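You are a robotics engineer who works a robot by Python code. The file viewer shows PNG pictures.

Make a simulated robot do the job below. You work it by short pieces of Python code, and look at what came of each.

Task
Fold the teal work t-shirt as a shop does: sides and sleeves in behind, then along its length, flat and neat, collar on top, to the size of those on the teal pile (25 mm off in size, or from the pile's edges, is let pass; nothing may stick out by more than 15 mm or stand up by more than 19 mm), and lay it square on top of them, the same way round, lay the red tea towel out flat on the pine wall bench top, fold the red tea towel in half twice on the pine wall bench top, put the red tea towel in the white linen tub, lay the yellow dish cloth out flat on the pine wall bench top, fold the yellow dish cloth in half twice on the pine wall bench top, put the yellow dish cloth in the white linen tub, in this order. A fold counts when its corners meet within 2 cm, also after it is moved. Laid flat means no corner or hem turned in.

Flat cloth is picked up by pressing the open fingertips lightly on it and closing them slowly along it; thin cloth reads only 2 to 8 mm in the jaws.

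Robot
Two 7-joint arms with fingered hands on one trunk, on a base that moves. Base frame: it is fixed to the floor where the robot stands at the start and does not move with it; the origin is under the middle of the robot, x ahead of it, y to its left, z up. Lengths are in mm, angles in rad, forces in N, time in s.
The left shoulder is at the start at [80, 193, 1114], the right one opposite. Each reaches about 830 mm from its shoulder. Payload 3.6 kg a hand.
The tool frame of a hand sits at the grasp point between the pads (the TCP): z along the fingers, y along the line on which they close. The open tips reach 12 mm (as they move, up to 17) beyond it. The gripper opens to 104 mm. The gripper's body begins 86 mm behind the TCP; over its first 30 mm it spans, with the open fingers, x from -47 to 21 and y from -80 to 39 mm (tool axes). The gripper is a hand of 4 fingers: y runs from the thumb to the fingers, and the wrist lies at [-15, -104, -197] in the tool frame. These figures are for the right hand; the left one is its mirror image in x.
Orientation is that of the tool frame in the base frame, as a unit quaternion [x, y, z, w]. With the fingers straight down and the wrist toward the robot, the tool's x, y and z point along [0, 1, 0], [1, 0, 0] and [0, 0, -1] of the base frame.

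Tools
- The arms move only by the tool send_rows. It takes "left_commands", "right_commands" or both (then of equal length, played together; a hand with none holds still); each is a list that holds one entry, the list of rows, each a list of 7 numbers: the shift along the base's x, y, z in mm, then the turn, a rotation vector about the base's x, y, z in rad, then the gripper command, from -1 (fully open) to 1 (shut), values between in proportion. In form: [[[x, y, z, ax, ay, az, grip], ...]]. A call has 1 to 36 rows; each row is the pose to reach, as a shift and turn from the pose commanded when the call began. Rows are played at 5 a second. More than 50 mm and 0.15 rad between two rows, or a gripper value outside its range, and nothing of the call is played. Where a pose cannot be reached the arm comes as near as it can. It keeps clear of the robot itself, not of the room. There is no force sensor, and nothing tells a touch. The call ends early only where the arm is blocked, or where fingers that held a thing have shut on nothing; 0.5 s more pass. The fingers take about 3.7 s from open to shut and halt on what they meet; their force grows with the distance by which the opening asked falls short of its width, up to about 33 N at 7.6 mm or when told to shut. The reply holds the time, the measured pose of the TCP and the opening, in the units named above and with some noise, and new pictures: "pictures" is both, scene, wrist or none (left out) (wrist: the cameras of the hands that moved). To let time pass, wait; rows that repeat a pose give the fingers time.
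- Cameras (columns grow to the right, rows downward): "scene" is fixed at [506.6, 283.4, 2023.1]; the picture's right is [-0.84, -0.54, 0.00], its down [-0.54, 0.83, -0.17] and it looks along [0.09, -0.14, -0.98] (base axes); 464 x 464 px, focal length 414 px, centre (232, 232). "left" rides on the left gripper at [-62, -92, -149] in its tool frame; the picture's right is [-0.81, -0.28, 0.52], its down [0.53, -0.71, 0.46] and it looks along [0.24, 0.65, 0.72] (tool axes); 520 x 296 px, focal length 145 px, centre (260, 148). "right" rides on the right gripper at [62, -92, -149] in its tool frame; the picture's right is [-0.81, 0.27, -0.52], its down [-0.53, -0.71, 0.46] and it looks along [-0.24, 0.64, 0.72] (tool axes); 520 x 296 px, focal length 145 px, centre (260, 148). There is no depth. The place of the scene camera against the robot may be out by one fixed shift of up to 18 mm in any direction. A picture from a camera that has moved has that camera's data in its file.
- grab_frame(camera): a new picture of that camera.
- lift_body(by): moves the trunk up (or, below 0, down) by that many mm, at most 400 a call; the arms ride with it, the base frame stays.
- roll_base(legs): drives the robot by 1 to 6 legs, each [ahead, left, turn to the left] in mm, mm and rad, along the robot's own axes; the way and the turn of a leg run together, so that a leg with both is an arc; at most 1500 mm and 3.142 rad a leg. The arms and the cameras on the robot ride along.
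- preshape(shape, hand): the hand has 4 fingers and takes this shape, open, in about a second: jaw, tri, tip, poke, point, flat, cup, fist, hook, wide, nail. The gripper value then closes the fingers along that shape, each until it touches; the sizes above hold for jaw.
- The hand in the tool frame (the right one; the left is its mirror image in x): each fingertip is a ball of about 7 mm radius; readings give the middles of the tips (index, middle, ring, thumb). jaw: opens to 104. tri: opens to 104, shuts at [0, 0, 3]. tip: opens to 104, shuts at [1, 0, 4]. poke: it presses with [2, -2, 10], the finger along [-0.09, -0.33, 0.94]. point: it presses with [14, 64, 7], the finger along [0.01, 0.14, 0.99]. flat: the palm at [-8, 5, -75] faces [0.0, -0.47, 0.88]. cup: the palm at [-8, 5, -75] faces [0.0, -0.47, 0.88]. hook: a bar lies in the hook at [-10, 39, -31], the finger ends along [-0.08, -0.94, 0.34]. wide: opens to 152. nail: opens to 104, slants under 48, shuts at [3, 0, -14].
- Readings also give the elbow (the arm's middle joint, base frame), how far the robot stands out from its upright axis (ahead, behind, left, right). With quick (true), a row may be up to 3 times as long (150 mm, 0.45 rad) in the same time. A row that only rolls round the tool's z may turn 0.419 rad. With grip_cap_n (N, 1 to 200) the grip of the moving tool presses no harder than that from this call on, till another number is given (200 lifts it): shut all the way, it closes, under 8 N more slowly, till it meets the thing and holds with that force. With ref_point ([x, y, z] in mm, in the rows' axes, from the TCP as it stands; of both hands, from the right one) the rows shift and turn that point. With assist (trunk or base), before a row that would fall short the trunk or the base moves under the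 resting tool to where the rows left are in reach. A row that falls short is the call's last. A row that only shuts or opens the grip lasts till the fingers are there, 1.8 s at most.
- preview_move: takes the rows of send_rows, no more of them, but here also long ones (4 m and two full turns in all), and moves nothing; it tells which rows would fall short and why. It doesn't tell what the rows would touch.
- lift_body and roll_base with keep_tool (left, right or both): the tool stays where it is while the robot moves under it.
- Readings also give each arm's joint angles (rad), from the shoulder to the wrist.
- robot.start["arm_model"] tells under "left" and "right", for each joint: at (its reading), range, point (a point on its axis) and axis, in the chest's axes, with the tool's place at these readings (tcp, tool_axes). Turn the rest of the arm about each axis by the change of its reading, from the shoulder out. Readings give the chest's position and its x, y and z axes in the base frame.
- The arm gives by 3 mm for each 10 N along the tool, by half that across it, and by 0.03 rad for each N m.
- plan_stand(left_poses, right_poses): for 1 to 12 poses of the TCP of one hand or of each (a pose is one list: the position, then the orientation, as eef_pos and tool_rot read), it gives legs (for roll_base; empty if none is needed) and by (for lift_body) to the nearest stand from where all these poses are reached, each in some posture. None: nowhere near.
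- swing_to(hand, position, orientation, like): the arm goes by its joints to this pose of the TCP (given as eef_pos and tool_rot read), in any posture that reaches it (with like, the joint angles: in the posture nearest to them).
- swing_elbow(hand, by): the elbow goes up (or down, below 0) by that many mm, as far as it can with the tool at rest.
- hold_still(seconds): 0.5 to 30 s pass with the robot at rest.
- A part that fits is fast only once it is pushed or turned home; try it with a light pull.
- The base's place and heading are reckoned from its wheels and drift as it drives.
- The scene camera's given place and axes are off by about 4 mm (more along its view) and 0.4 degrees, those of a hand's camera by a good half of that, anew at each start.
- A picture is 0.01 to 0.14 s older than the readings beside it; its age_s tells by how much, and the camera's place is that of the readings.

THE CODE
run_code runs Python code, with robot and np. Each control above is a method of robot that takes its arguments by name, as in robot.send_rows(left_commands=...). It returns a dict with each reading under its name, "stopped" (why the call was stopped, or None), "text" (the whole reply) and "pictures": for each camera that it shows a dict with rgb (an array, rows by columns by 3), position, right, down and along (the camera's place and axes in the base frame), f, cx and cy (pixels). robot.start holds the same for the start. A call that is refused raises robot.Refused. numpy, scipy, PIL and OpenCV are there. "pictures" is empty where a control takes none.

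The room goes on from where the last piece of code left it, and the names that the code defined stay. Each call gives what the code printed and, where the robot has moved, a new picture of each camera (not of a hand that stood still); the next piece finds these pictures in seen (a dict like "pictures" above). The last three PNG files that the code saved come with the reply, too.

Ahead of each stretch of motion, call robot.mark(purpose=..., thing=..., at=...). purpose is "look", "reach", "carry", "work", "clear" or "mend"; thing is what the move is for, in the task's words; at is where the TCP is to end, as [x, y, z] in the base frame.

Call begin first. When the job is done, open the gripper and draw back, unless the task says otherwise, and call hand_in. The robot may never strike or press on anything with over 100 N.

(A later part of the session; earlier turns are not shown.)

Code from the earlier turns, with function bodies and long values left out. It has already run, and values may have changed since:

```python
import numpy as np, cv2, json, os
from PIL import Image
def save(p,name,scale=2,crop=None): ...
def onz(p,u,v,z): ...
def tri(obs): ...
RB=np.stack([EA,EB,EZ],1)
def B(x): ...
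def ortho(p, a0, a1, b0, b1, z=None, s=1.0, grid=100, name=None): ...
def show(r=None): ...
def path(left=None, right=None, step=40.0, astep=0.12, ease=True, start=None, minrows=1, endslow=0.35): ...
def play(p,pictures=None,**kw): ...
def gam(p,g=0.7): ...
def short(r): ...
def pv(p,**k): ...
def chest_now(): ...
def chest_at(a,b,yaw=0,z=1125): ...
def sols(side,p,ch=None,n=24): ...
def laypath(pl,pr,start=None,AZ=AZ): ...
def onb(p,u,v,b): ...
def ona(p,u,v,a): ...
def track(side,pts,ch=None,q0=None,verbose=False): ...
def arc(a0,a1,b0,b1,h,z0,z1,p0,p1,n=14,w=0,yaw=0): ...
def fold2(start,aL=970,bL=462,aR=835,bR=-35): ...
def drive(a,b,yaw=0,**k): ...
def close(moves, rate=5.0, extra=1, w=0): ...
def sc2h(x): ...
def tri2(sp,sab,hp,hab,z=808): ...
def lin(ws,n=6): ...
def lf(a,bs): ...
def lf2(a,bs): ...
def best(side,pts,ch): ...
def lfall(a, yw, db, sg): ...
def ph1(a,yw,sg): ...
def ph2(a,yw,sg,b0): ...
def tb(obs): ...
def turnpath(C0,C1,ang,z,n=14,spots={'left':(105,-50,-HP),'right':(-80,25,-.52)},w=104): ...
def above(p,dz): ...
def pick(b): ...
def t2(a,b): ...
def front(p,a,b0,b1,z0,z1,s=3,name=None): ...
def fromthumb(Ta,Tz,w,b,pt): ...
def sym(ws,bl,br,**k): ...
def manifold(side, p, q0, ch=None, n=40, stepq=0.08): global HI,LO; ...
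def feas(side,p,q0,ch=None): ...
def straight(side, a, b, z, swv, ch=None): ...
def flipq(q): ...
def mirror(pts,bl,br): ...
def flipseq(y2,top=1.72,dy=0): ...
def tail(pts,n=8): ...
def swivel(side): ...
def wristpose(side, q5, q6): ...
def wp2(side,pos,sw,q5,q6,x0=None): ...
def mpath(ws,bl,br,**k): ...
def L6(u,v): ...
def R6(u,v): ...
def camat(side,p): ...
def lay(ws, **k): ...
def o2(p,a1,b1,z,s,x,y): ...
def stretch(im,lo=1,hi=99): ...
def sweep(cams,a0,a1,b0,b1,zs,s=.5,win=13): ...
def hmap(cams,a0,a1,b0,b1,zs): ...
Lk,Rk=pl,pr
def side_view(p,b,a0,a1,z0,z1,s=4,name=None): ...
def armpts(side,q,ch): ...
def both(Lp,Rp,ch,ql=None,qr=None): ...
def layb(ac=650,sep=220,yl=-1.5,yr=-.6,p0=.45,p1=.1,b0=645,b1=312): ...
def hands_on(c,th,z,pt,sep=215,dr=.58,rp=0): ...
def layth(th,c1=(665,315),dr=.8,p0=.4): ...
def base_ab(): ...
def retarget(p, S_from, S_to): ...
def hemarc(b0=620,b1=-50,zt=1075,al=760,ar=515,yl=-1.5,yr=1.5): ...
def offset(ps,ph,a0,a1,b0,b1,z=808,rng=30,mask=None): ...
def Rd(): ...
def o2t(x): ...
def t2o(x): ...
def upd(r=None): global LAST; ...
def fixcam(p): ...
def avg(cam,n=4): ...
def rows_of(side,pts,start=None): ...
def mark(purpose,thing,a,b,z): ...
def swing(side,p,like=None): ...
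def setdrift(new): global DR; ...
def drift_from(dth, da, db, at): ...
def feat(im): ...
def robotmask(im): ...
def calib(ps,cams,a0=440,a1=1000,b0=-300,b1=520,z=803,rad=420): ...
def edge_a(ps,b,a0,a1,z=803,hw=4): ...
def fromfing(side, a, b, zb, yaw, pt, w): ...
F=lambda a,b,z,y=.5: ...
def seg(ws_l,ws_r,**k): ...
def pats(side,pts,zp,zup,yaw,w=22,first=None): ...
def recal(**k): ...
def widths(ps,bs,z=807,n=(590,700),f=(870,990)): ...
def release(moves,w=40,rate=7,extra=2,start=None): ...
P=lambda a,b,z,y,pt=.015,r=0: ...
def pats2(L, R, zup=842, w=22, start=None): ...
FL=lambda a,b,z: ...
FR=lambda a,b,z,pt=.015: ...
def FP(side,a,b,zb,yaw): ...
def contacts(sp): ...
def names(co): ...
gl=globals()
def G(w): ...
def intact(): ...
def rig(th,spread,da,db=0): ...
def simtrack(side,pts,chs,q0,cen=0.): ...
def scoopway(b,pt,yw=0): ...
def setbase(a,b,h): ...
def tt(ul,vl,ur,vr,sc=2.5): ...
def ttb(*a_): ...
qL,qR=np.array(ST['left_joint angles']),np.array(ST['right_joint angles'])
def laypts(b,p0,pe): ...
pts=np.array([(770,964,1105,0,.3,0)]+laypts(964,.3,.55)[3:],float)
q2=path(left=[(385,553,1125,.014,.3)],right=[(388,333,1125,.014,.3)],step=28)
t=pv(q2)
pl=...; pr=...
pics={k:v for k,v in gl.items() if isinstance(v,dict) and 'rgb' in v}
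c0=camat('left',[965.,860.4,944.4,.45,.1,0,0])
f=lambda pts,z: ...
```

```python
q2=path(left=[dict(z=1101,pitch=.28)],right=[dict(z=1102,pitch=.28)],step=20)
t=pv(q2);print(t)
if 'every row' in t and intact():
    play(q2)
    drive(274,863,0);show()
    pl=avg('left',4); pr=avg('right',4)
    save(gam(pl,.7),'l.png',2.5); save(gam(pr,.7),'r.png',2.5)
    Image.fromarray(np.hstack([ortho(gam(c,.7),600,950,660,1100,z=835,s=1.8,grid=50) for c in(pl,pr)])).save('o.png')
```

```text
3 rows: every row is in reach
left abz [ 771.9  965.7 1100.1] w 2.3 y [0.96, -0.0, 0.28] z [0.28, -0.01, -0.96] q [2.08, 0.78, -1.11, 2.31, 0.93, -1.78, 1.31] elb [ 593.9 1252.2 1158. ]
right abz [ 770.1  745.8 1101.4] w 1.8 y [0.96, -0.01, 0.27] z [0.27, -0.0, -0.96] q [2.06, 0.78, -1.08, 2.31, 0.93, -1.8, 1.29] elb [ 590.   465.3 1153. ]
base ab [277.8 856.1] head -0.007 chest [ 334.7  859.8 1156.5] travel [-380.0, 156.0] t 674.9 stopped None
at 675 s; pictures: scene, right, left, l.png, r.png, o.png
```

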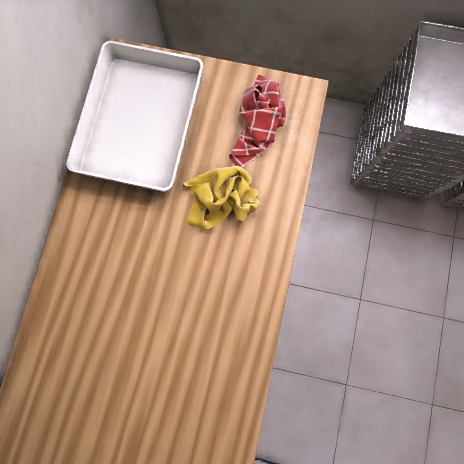

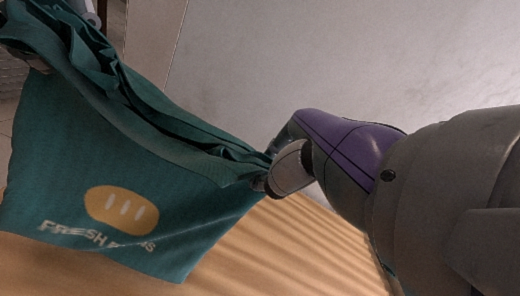

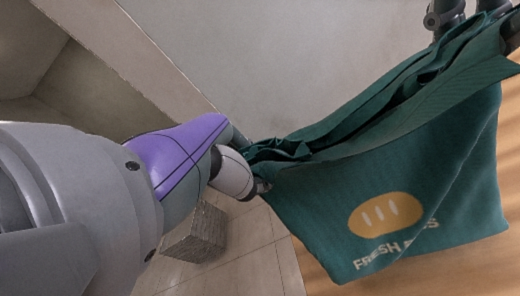

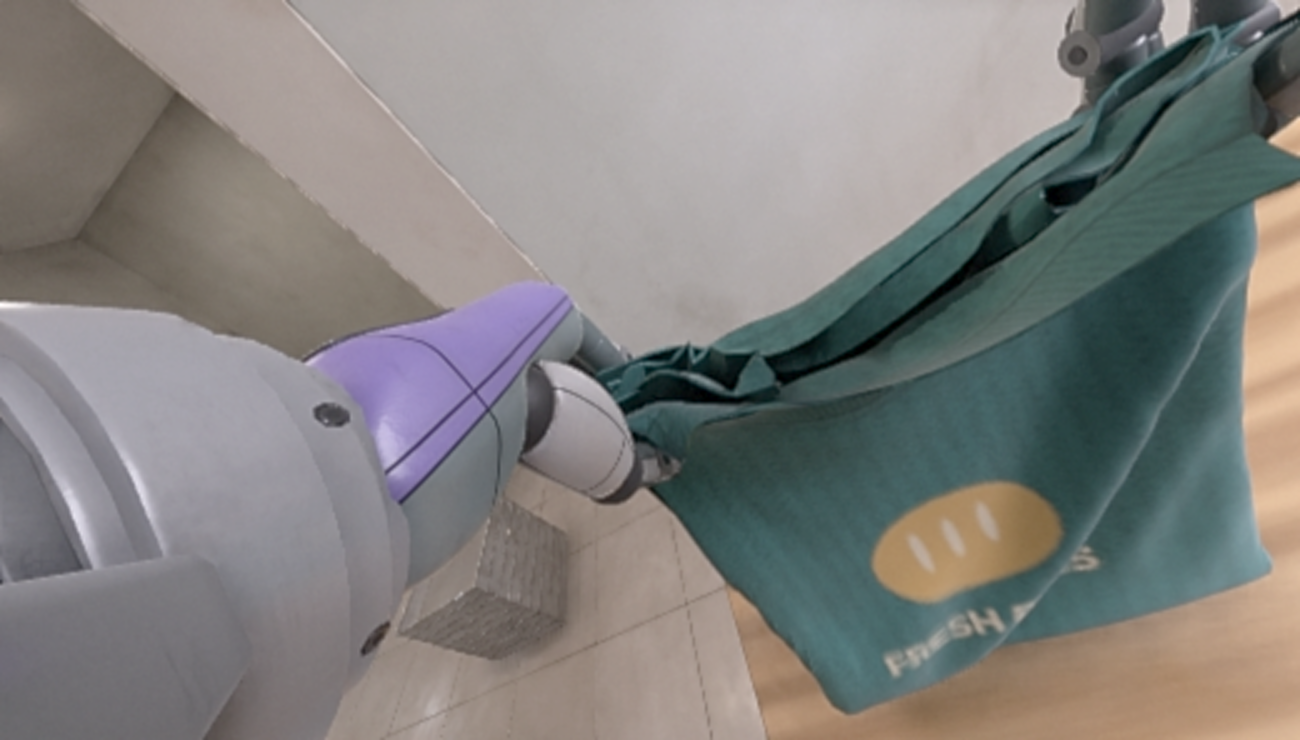

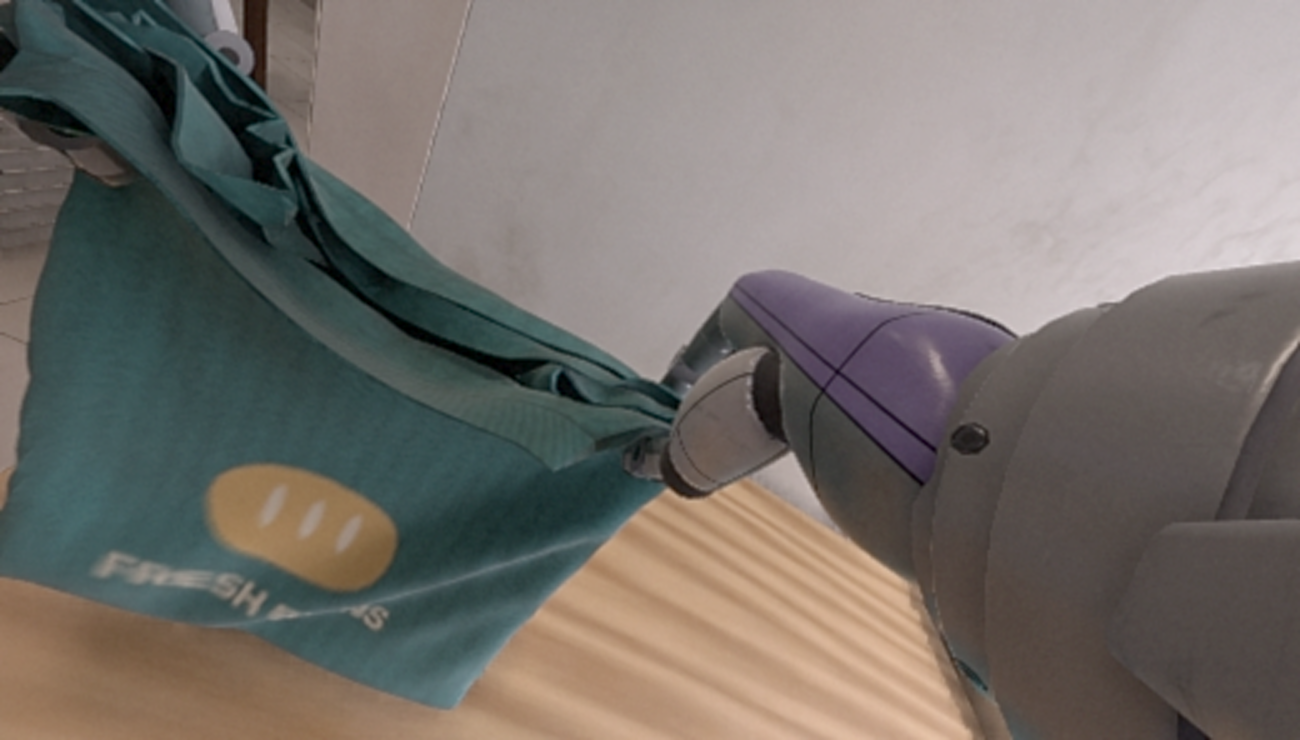

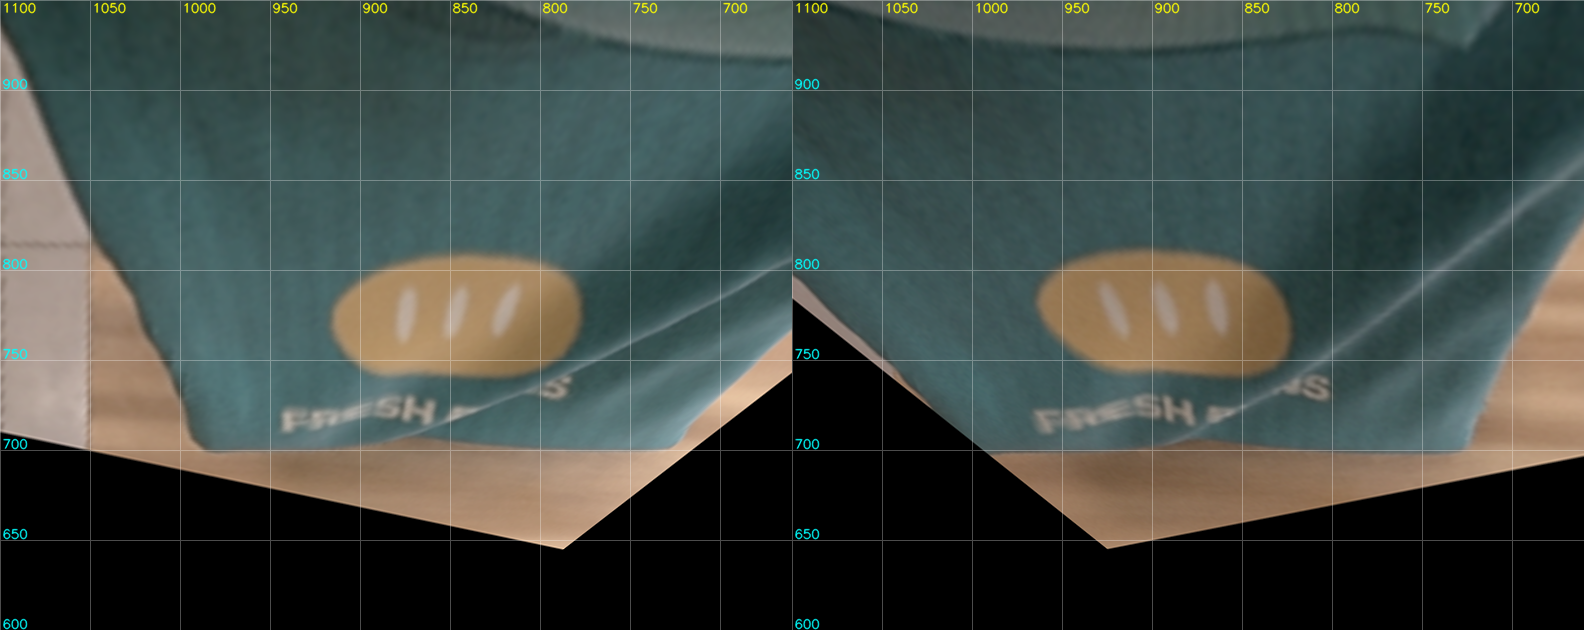

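```python
print('wall',[B(onz(pr,u/2.5,v/2.5,801)).round().tolist() for u,v in[(750,480),(833,528)]])
for nm,a_ in dict(rc=(1270,570,452,709),F=(895,664,110,567),H=(992,622,248,600),S=(1085,558,373,618),logo=(953,538,312,518),mid=(1003,645,243,630)).items(): print(nm,ttb(*a_))
save(gam(pr,.7),'r.png',8,(280,175,360,235))
for z in (815,825,835,845): print(z,B(onz(pl,848/2.5,714/2.5,z)).round())
```

```text
wall [[1150.0, 330.0, 801.0], [1157.0, 75.0, 801.0]]
rc ([701.0, 726.0, 834.0], [0.9, 0.9])
F ([702.0, 932.0, 903.0], [0.7, 0.7])
H ([706.0, 872.0, 904.0], [0.2, 0.2])
S ([718.0, 810.0, 902.0], [0.5, 0.5])
logo ([733.0, 866.0, 958.0], [1.3, 1.3])
mid ([703.0, 871.0, 860.0], [0.7, 0.7])
815 [703. 989. 815.]
825 [701. 987. 825.]
835 [700. 985. 835.]
845 [698. 983. 845.]
at 675 s; pictures: r.png
```

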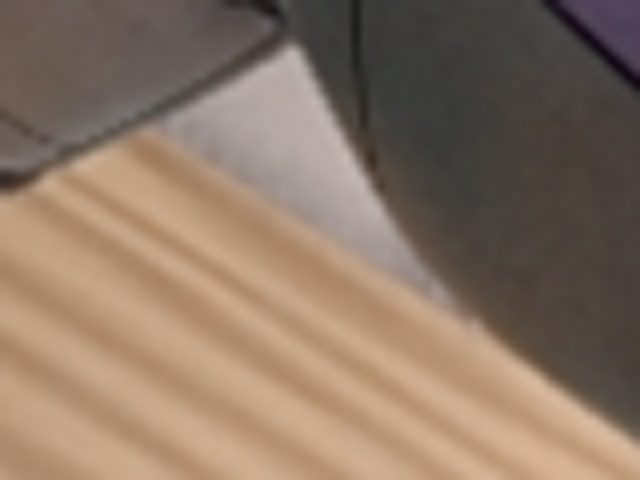

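```python
w=[(785,858,1088,-.01,.26,220),(803,858,1072,-.01,.24,221)]
p=lay(w,step=10);t=pv(p);print(t)
def look2(a0=640,a1=950,z=840,s=1.8):
    global pl,pr
    pl=avg('left',5); pr=avg('right',5)
    save(gam(pl,.7),'l.png',2.5); save(gam(pr,.7),'r.png',2.5)
    Image.fromarray(np.hstack([ortho(gam(c,.7),a0,a1,680,1060,z=z,s=s,grid=50) for c in(pl,pr)])).save('o.png')
if 'every row' in t and intact():
    mark('carry','teal work t-shirt',990,968,858);play(p);show();look2()
```

```text
6 rows: every row is in reach
left abz [ 803.9  968.4 1072.2] w 2.3 y [0.97, -0.01, 0.24] z [0.24, -0.01, -0.97] q [2.01, 0.78, -1.15, 2.21, 0.87, -1.67, 1.24] elb [ 593.9 1252.2 1140. ]
right abz [ 800.7  747.5 1072. ] w 1.8 y [0.97, -0.0, 0.24] z [0.24, -0.0, -0.97] q [1.99, 0.76, -1.12, 2.22, 0.85, -1.71, 1.24] elb [ 593.3  469.5 1136. ]
base ab [278.3 856. ] head -0.007 chest [ 334.4  859.7 1156.5] travel [-380.0, 156.0] t 681.1 stopped None
at 682 s; pictures: scene, right, left, l.png, r.png, o.png
```

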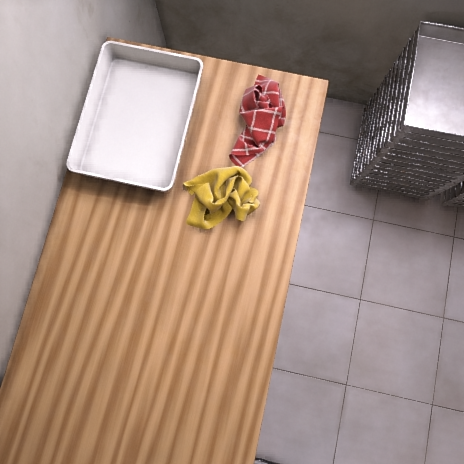

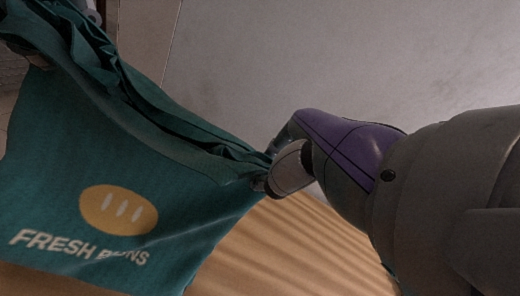

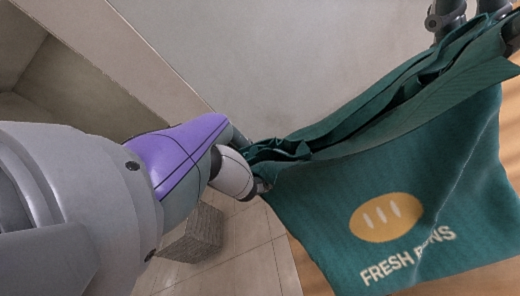

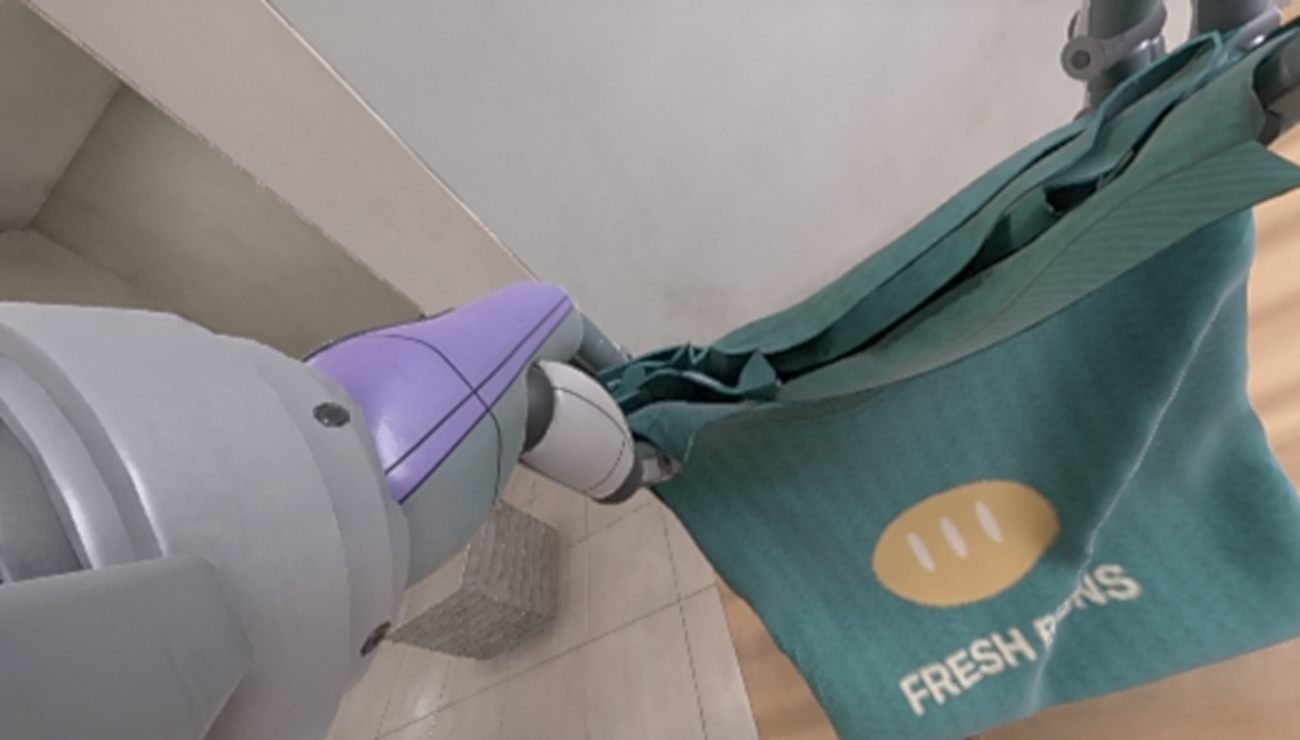

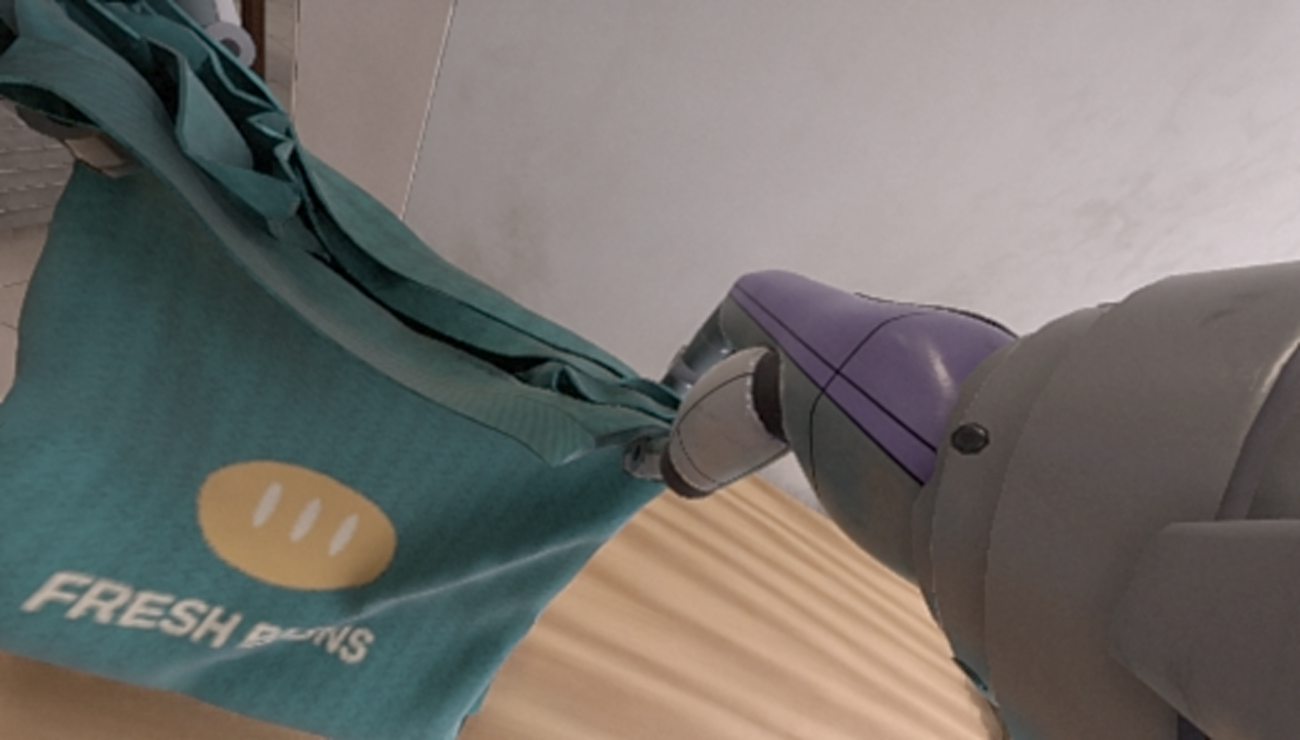

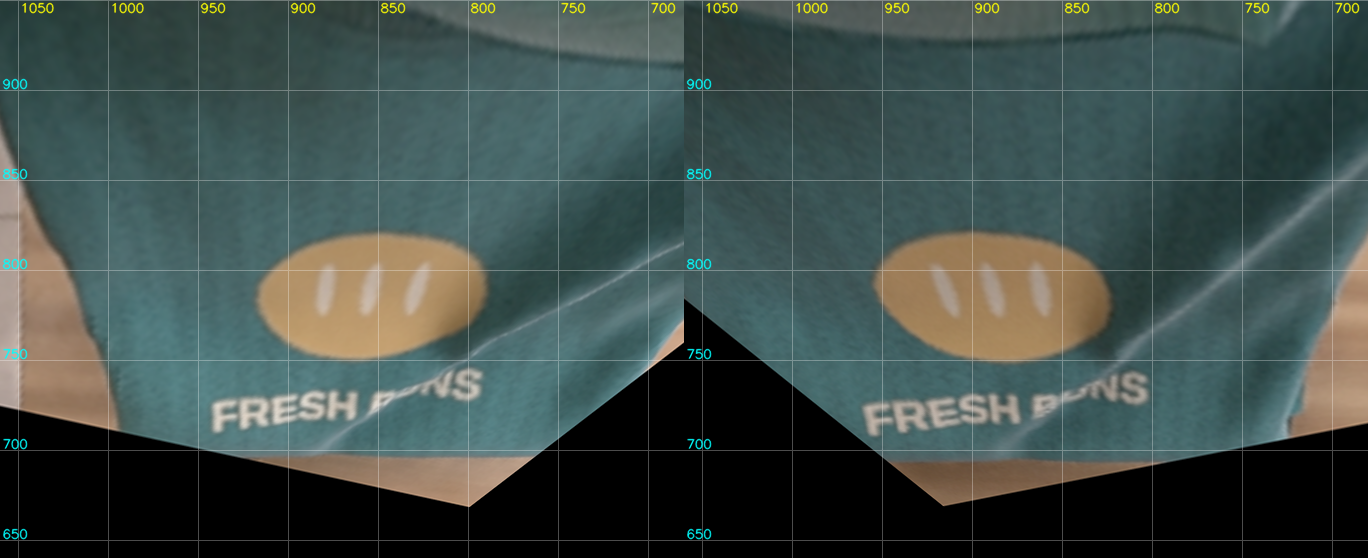

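```python
def t2o_(l,r,a1=950,b1=1060,z=840,s=1.8):
    wpx=int(380*s);x_,e=tri([o2(pl,a1,b1,z,s,*l),o2(pr,a1,b1,z,s,r[0]-wpx,r[1])]);return B(x_).round().tolist(),e
for nm,l,r in [('F',(220,415),(874,420)),('H',(342,405),(1010,408)),('B',(380,403),(1044,405)),('S',(469,385),(1134,388)),('logo',(371,290),(993,291)),('ridge end',(318,456),(995,460))]: print(nm,t2o_(l,r))
save(gam(pr,.6),'r.png',10,(160,240,230,296))
for z in (820,830,839): print(z,B(onz(pr,474/2.5,713/2.5,z)).round())
```

```text
F ([712.0, 934.0, 891.0], [1.3, 1.3])
H ([720.0, 873.0, 869.0], [0.8, 0.8])
B ([721.0, 855.0, 875.0], [0.6, 0.6])
S ([730.0, 810.0, 874.0], [0.8, 0.8])
logo ([760.0, 868.0, 931.0], [0.4, 0.4])
ridge end ([695.0, 884.0, 853.0], [1.1, 1.1])
820 [723. 714. 820.]
830 [722. 716. 830.]
839 [721. 719. 839.]
at 682 s; pictures: r.png
```

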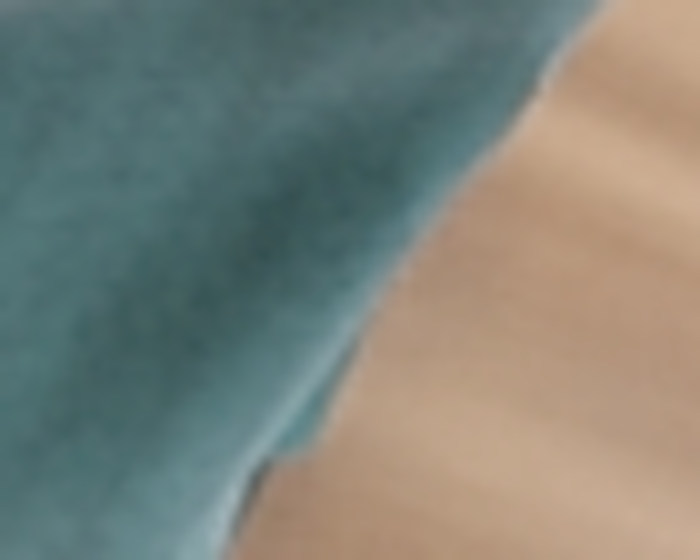

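```python
w=[(828,856,1068,0,.17,221),(858,855,1045,0,.1,222)]
p=lay(w,step=12);t=pv(p);print(t)
if 'every row' in t and intact():
    play(p);show();look2()
```

```text
8 rows: every row is in reach
left abz [ 857.8  965.7 1045.4] w 1.8 y [0.99, 0.0, 0.11] z [0.11, -0.0, -0.99] q [1.99, 0.68, -1.17, 1.9, 0.91, -1.6, 1.09] elb [ 613.  1225.5 1132. ]
right abz [ 856.8  744.7 1044.9] w 1.8 y [0.99, 0.0, 0.11] z [0.11, -0.0, -0.99] q [1.98, 0.69, -1.16, 1.91, 0.91, -1.59, 1.07] elb [ 607.4  488.3 1131. ]
base ab [278.3 856. ] head -0.007 chest [ 334.1  859.8 1157.1] travel [-380.0, 156.0] t 687.4 stopped None
at 688 s; pictures: scene, right, left, l.png, r.png, o.png
```

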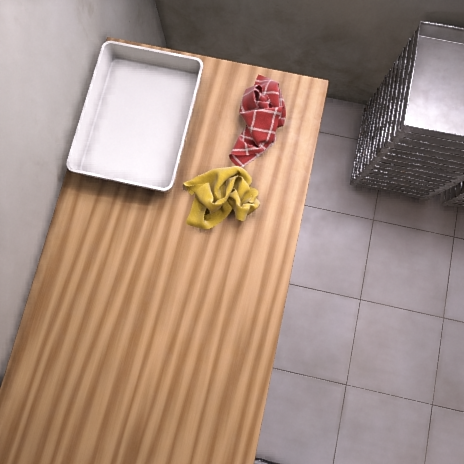

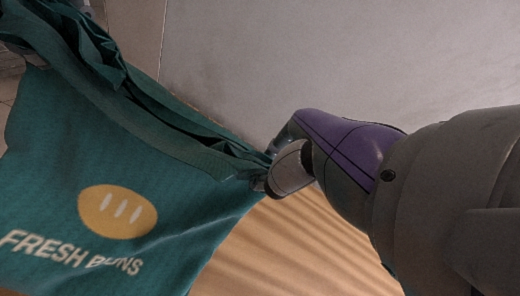

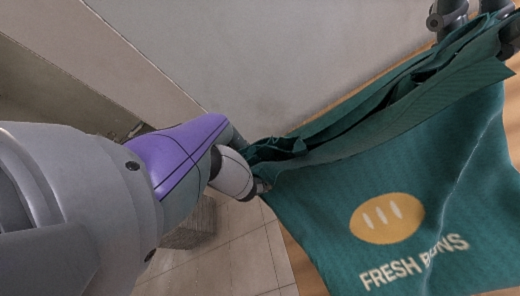

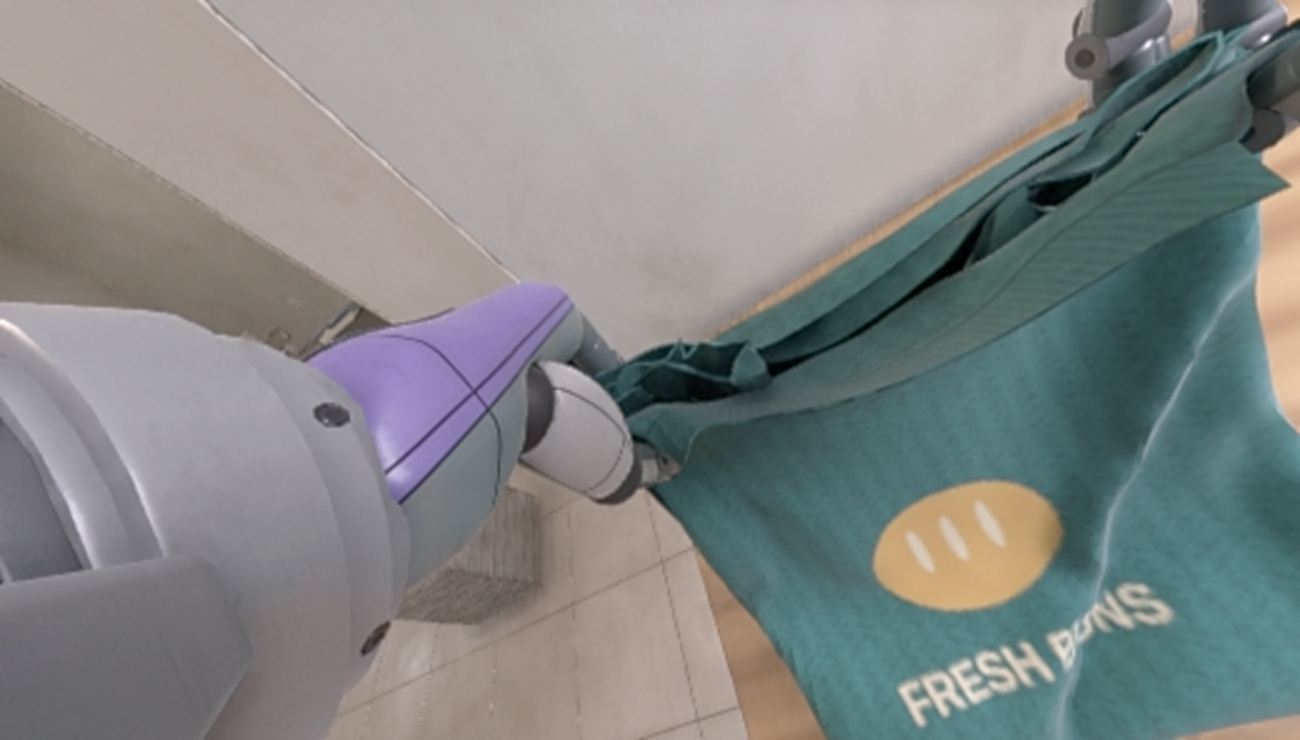

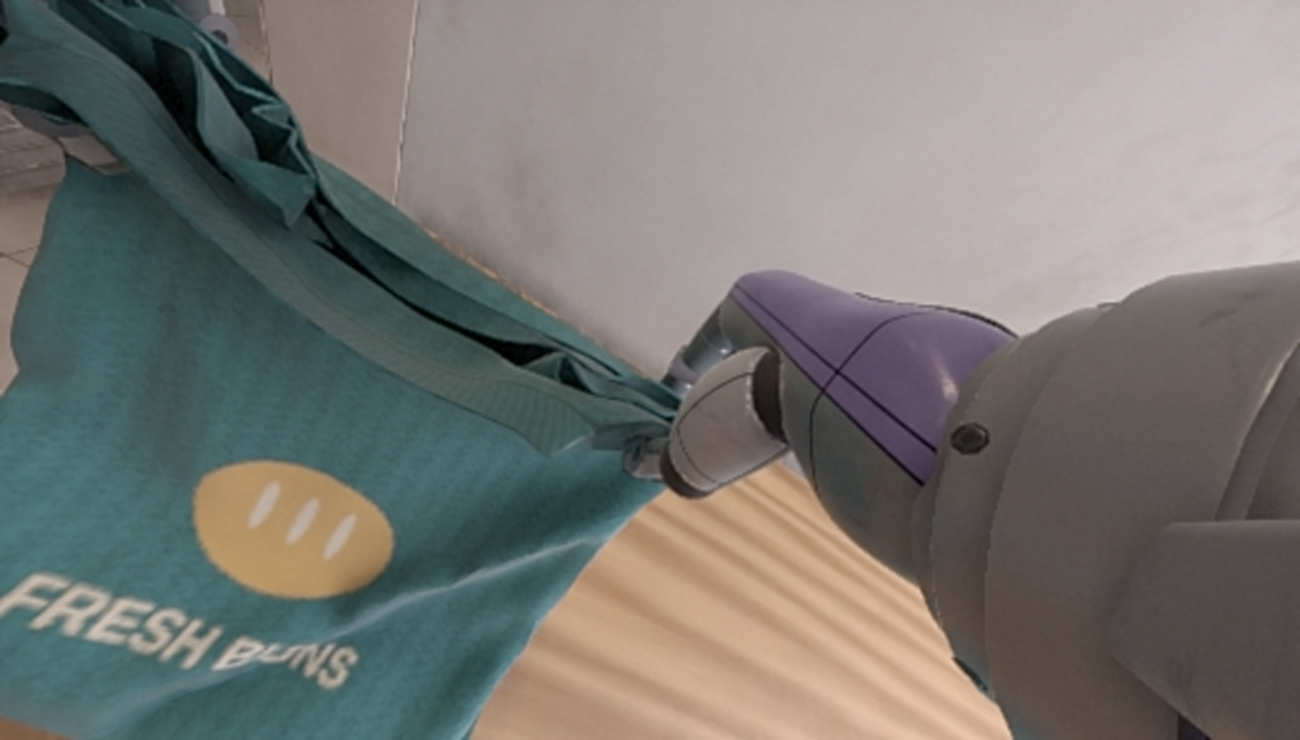

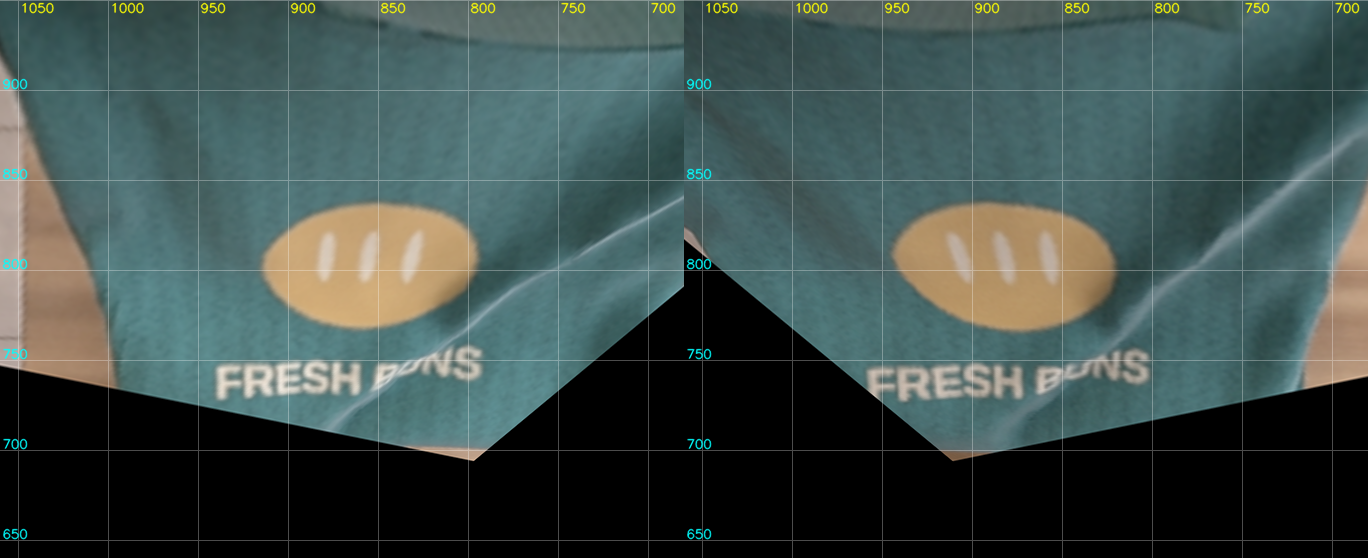

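```python
for nm,l,r in [('F',(225,382),(880,384)),('H',(347,378),(1008,382)),('S',(469,364),(1136,367)),('logo',(369,257),(1004,257))]: print(nm,t2o_(l,r))
w=[(880,854,1040,-.04,.09,222),(902,854,1030,-.07,.08,223)]
p=lay(w,step=12);t=pv(p);print(t)
if 'every row' in t and intact():
    play(p);show();look2()
```

```text
F ([739.0, 931.0, 888.0], [0.5, 0.5])
H ([740.0, 871.0, 879.0], [1.0, 1.0])
S ([747.0, 809.0, 870.0], [0.8, 0.8])
logo ([795.0, 866.0, 914.0], [0.1, 0.1])
7 rows: every row is in reach
left abz [ 909.4  965.4 1030.5] w 1.8 y [0.99, -0.07, 0.09] z [0.09, -0.01, -1.0] q [1.98, 0.62, -1.2, 1.66, 0.93, -1.44, 0.9] elb [ 623.8 1209.7 1129. ]
right abz [ 893.3  742.5 1029.5] w 1.8 y [0.99, -0.07, 0.08] z [0.08, -0.01, -1.0] q [1.97, 0.61, -1.18, 1.74, 0.87, -1.56, 1.05] elb [ 619.5  507.6 1125. ]
base ab [278.3 856. ] head -0.007 chest [ 334.3  859.7 1156.9] travel [-380.0, 156.0] t 689.8 stopped None
at 690 s; pictures: scene, right, left, l.png, r.png, o.png
```

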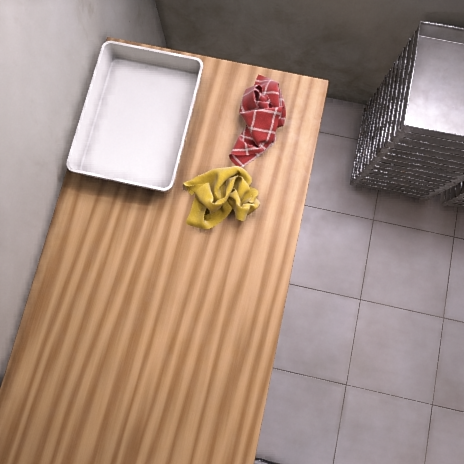

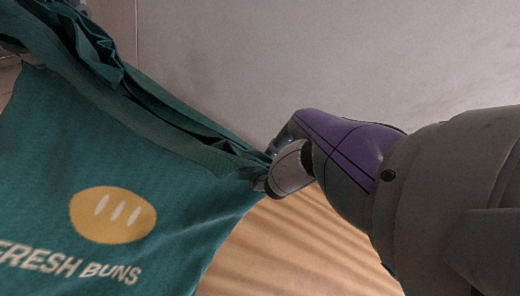

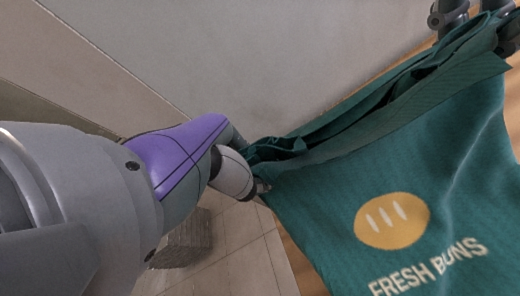

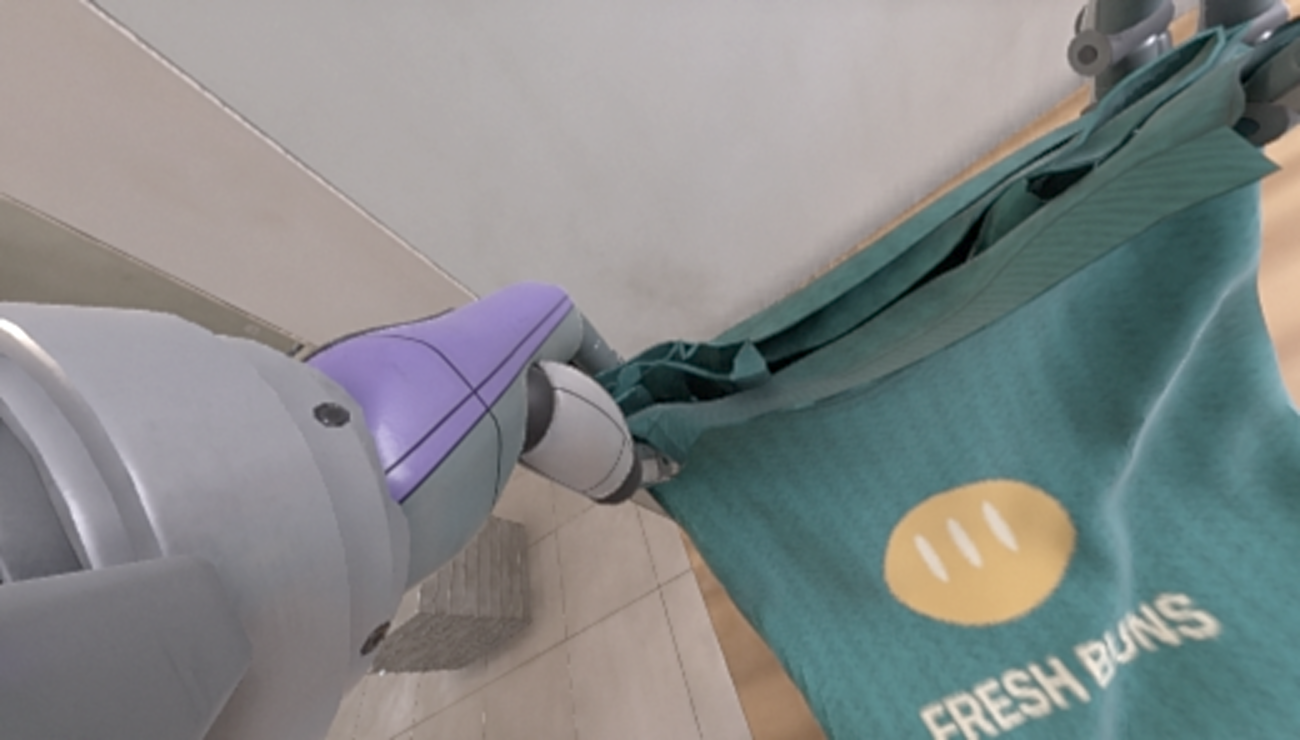

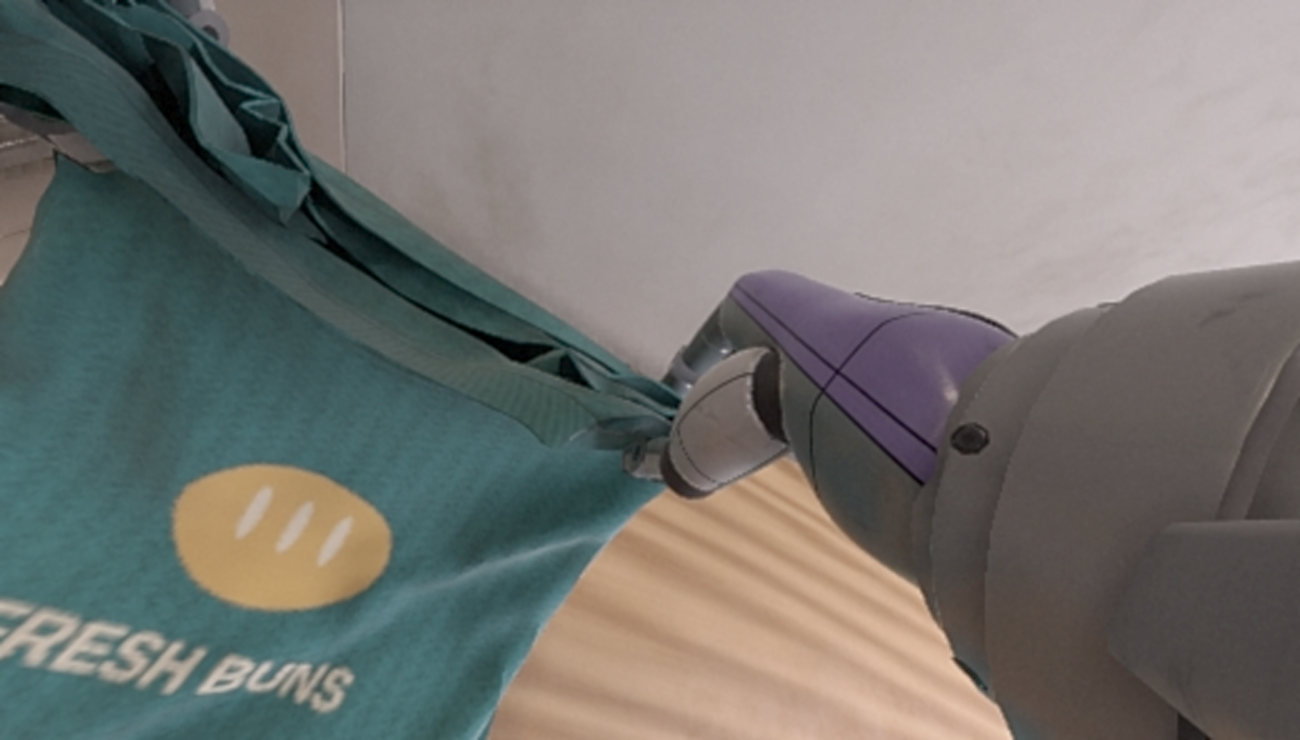

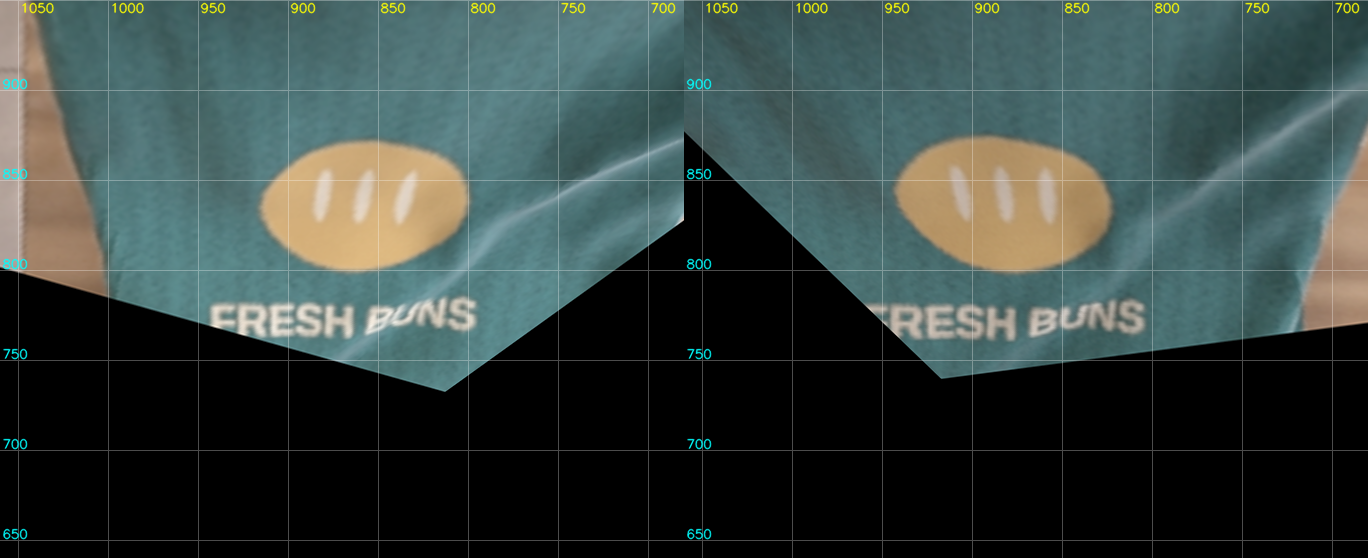

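```python
w=[(926,854,1020,-.07,.12,223),(958,853,972,-.06,.22,223),(987,853,915,-.05,.33,223),(1003,853,866,-.04,.42,223)]
p=lay(w,step=16);t=pv(p);print(t)
if 'every row' in t and intact():
    play(p);show();look2(830,1140,850)
```

```text
15 rows: every row is in reach
left abz [1006.8  964.1  869.1] w 1.3 y [0.91, -0.03, 0.41] z [0.41, -0.02, -0.91] q [1.64, 0.51, -1.31, 1.36, 0.24, -0.87, 1.17] elb [ 615.2 1177.8 1029. ]
right abz [997.4 742.2 866.7] w 1.8 y [0.91, -0.04, 0.41] z [0.41, -0.02, -0.91] q [1.65, 0.52, -1.34, 1.4, 0.21, -0.95, 1.26] elb [ 610.5  536.4 1031. ]
base ab [278.3 856. ] head -0.007 chest [ 334.   859.7 1156. ] travel [-380.0, 156.0] t 693.4 stopped None
at 694 s; pictures: scene, right, left, l.png, r.png, o.png
```

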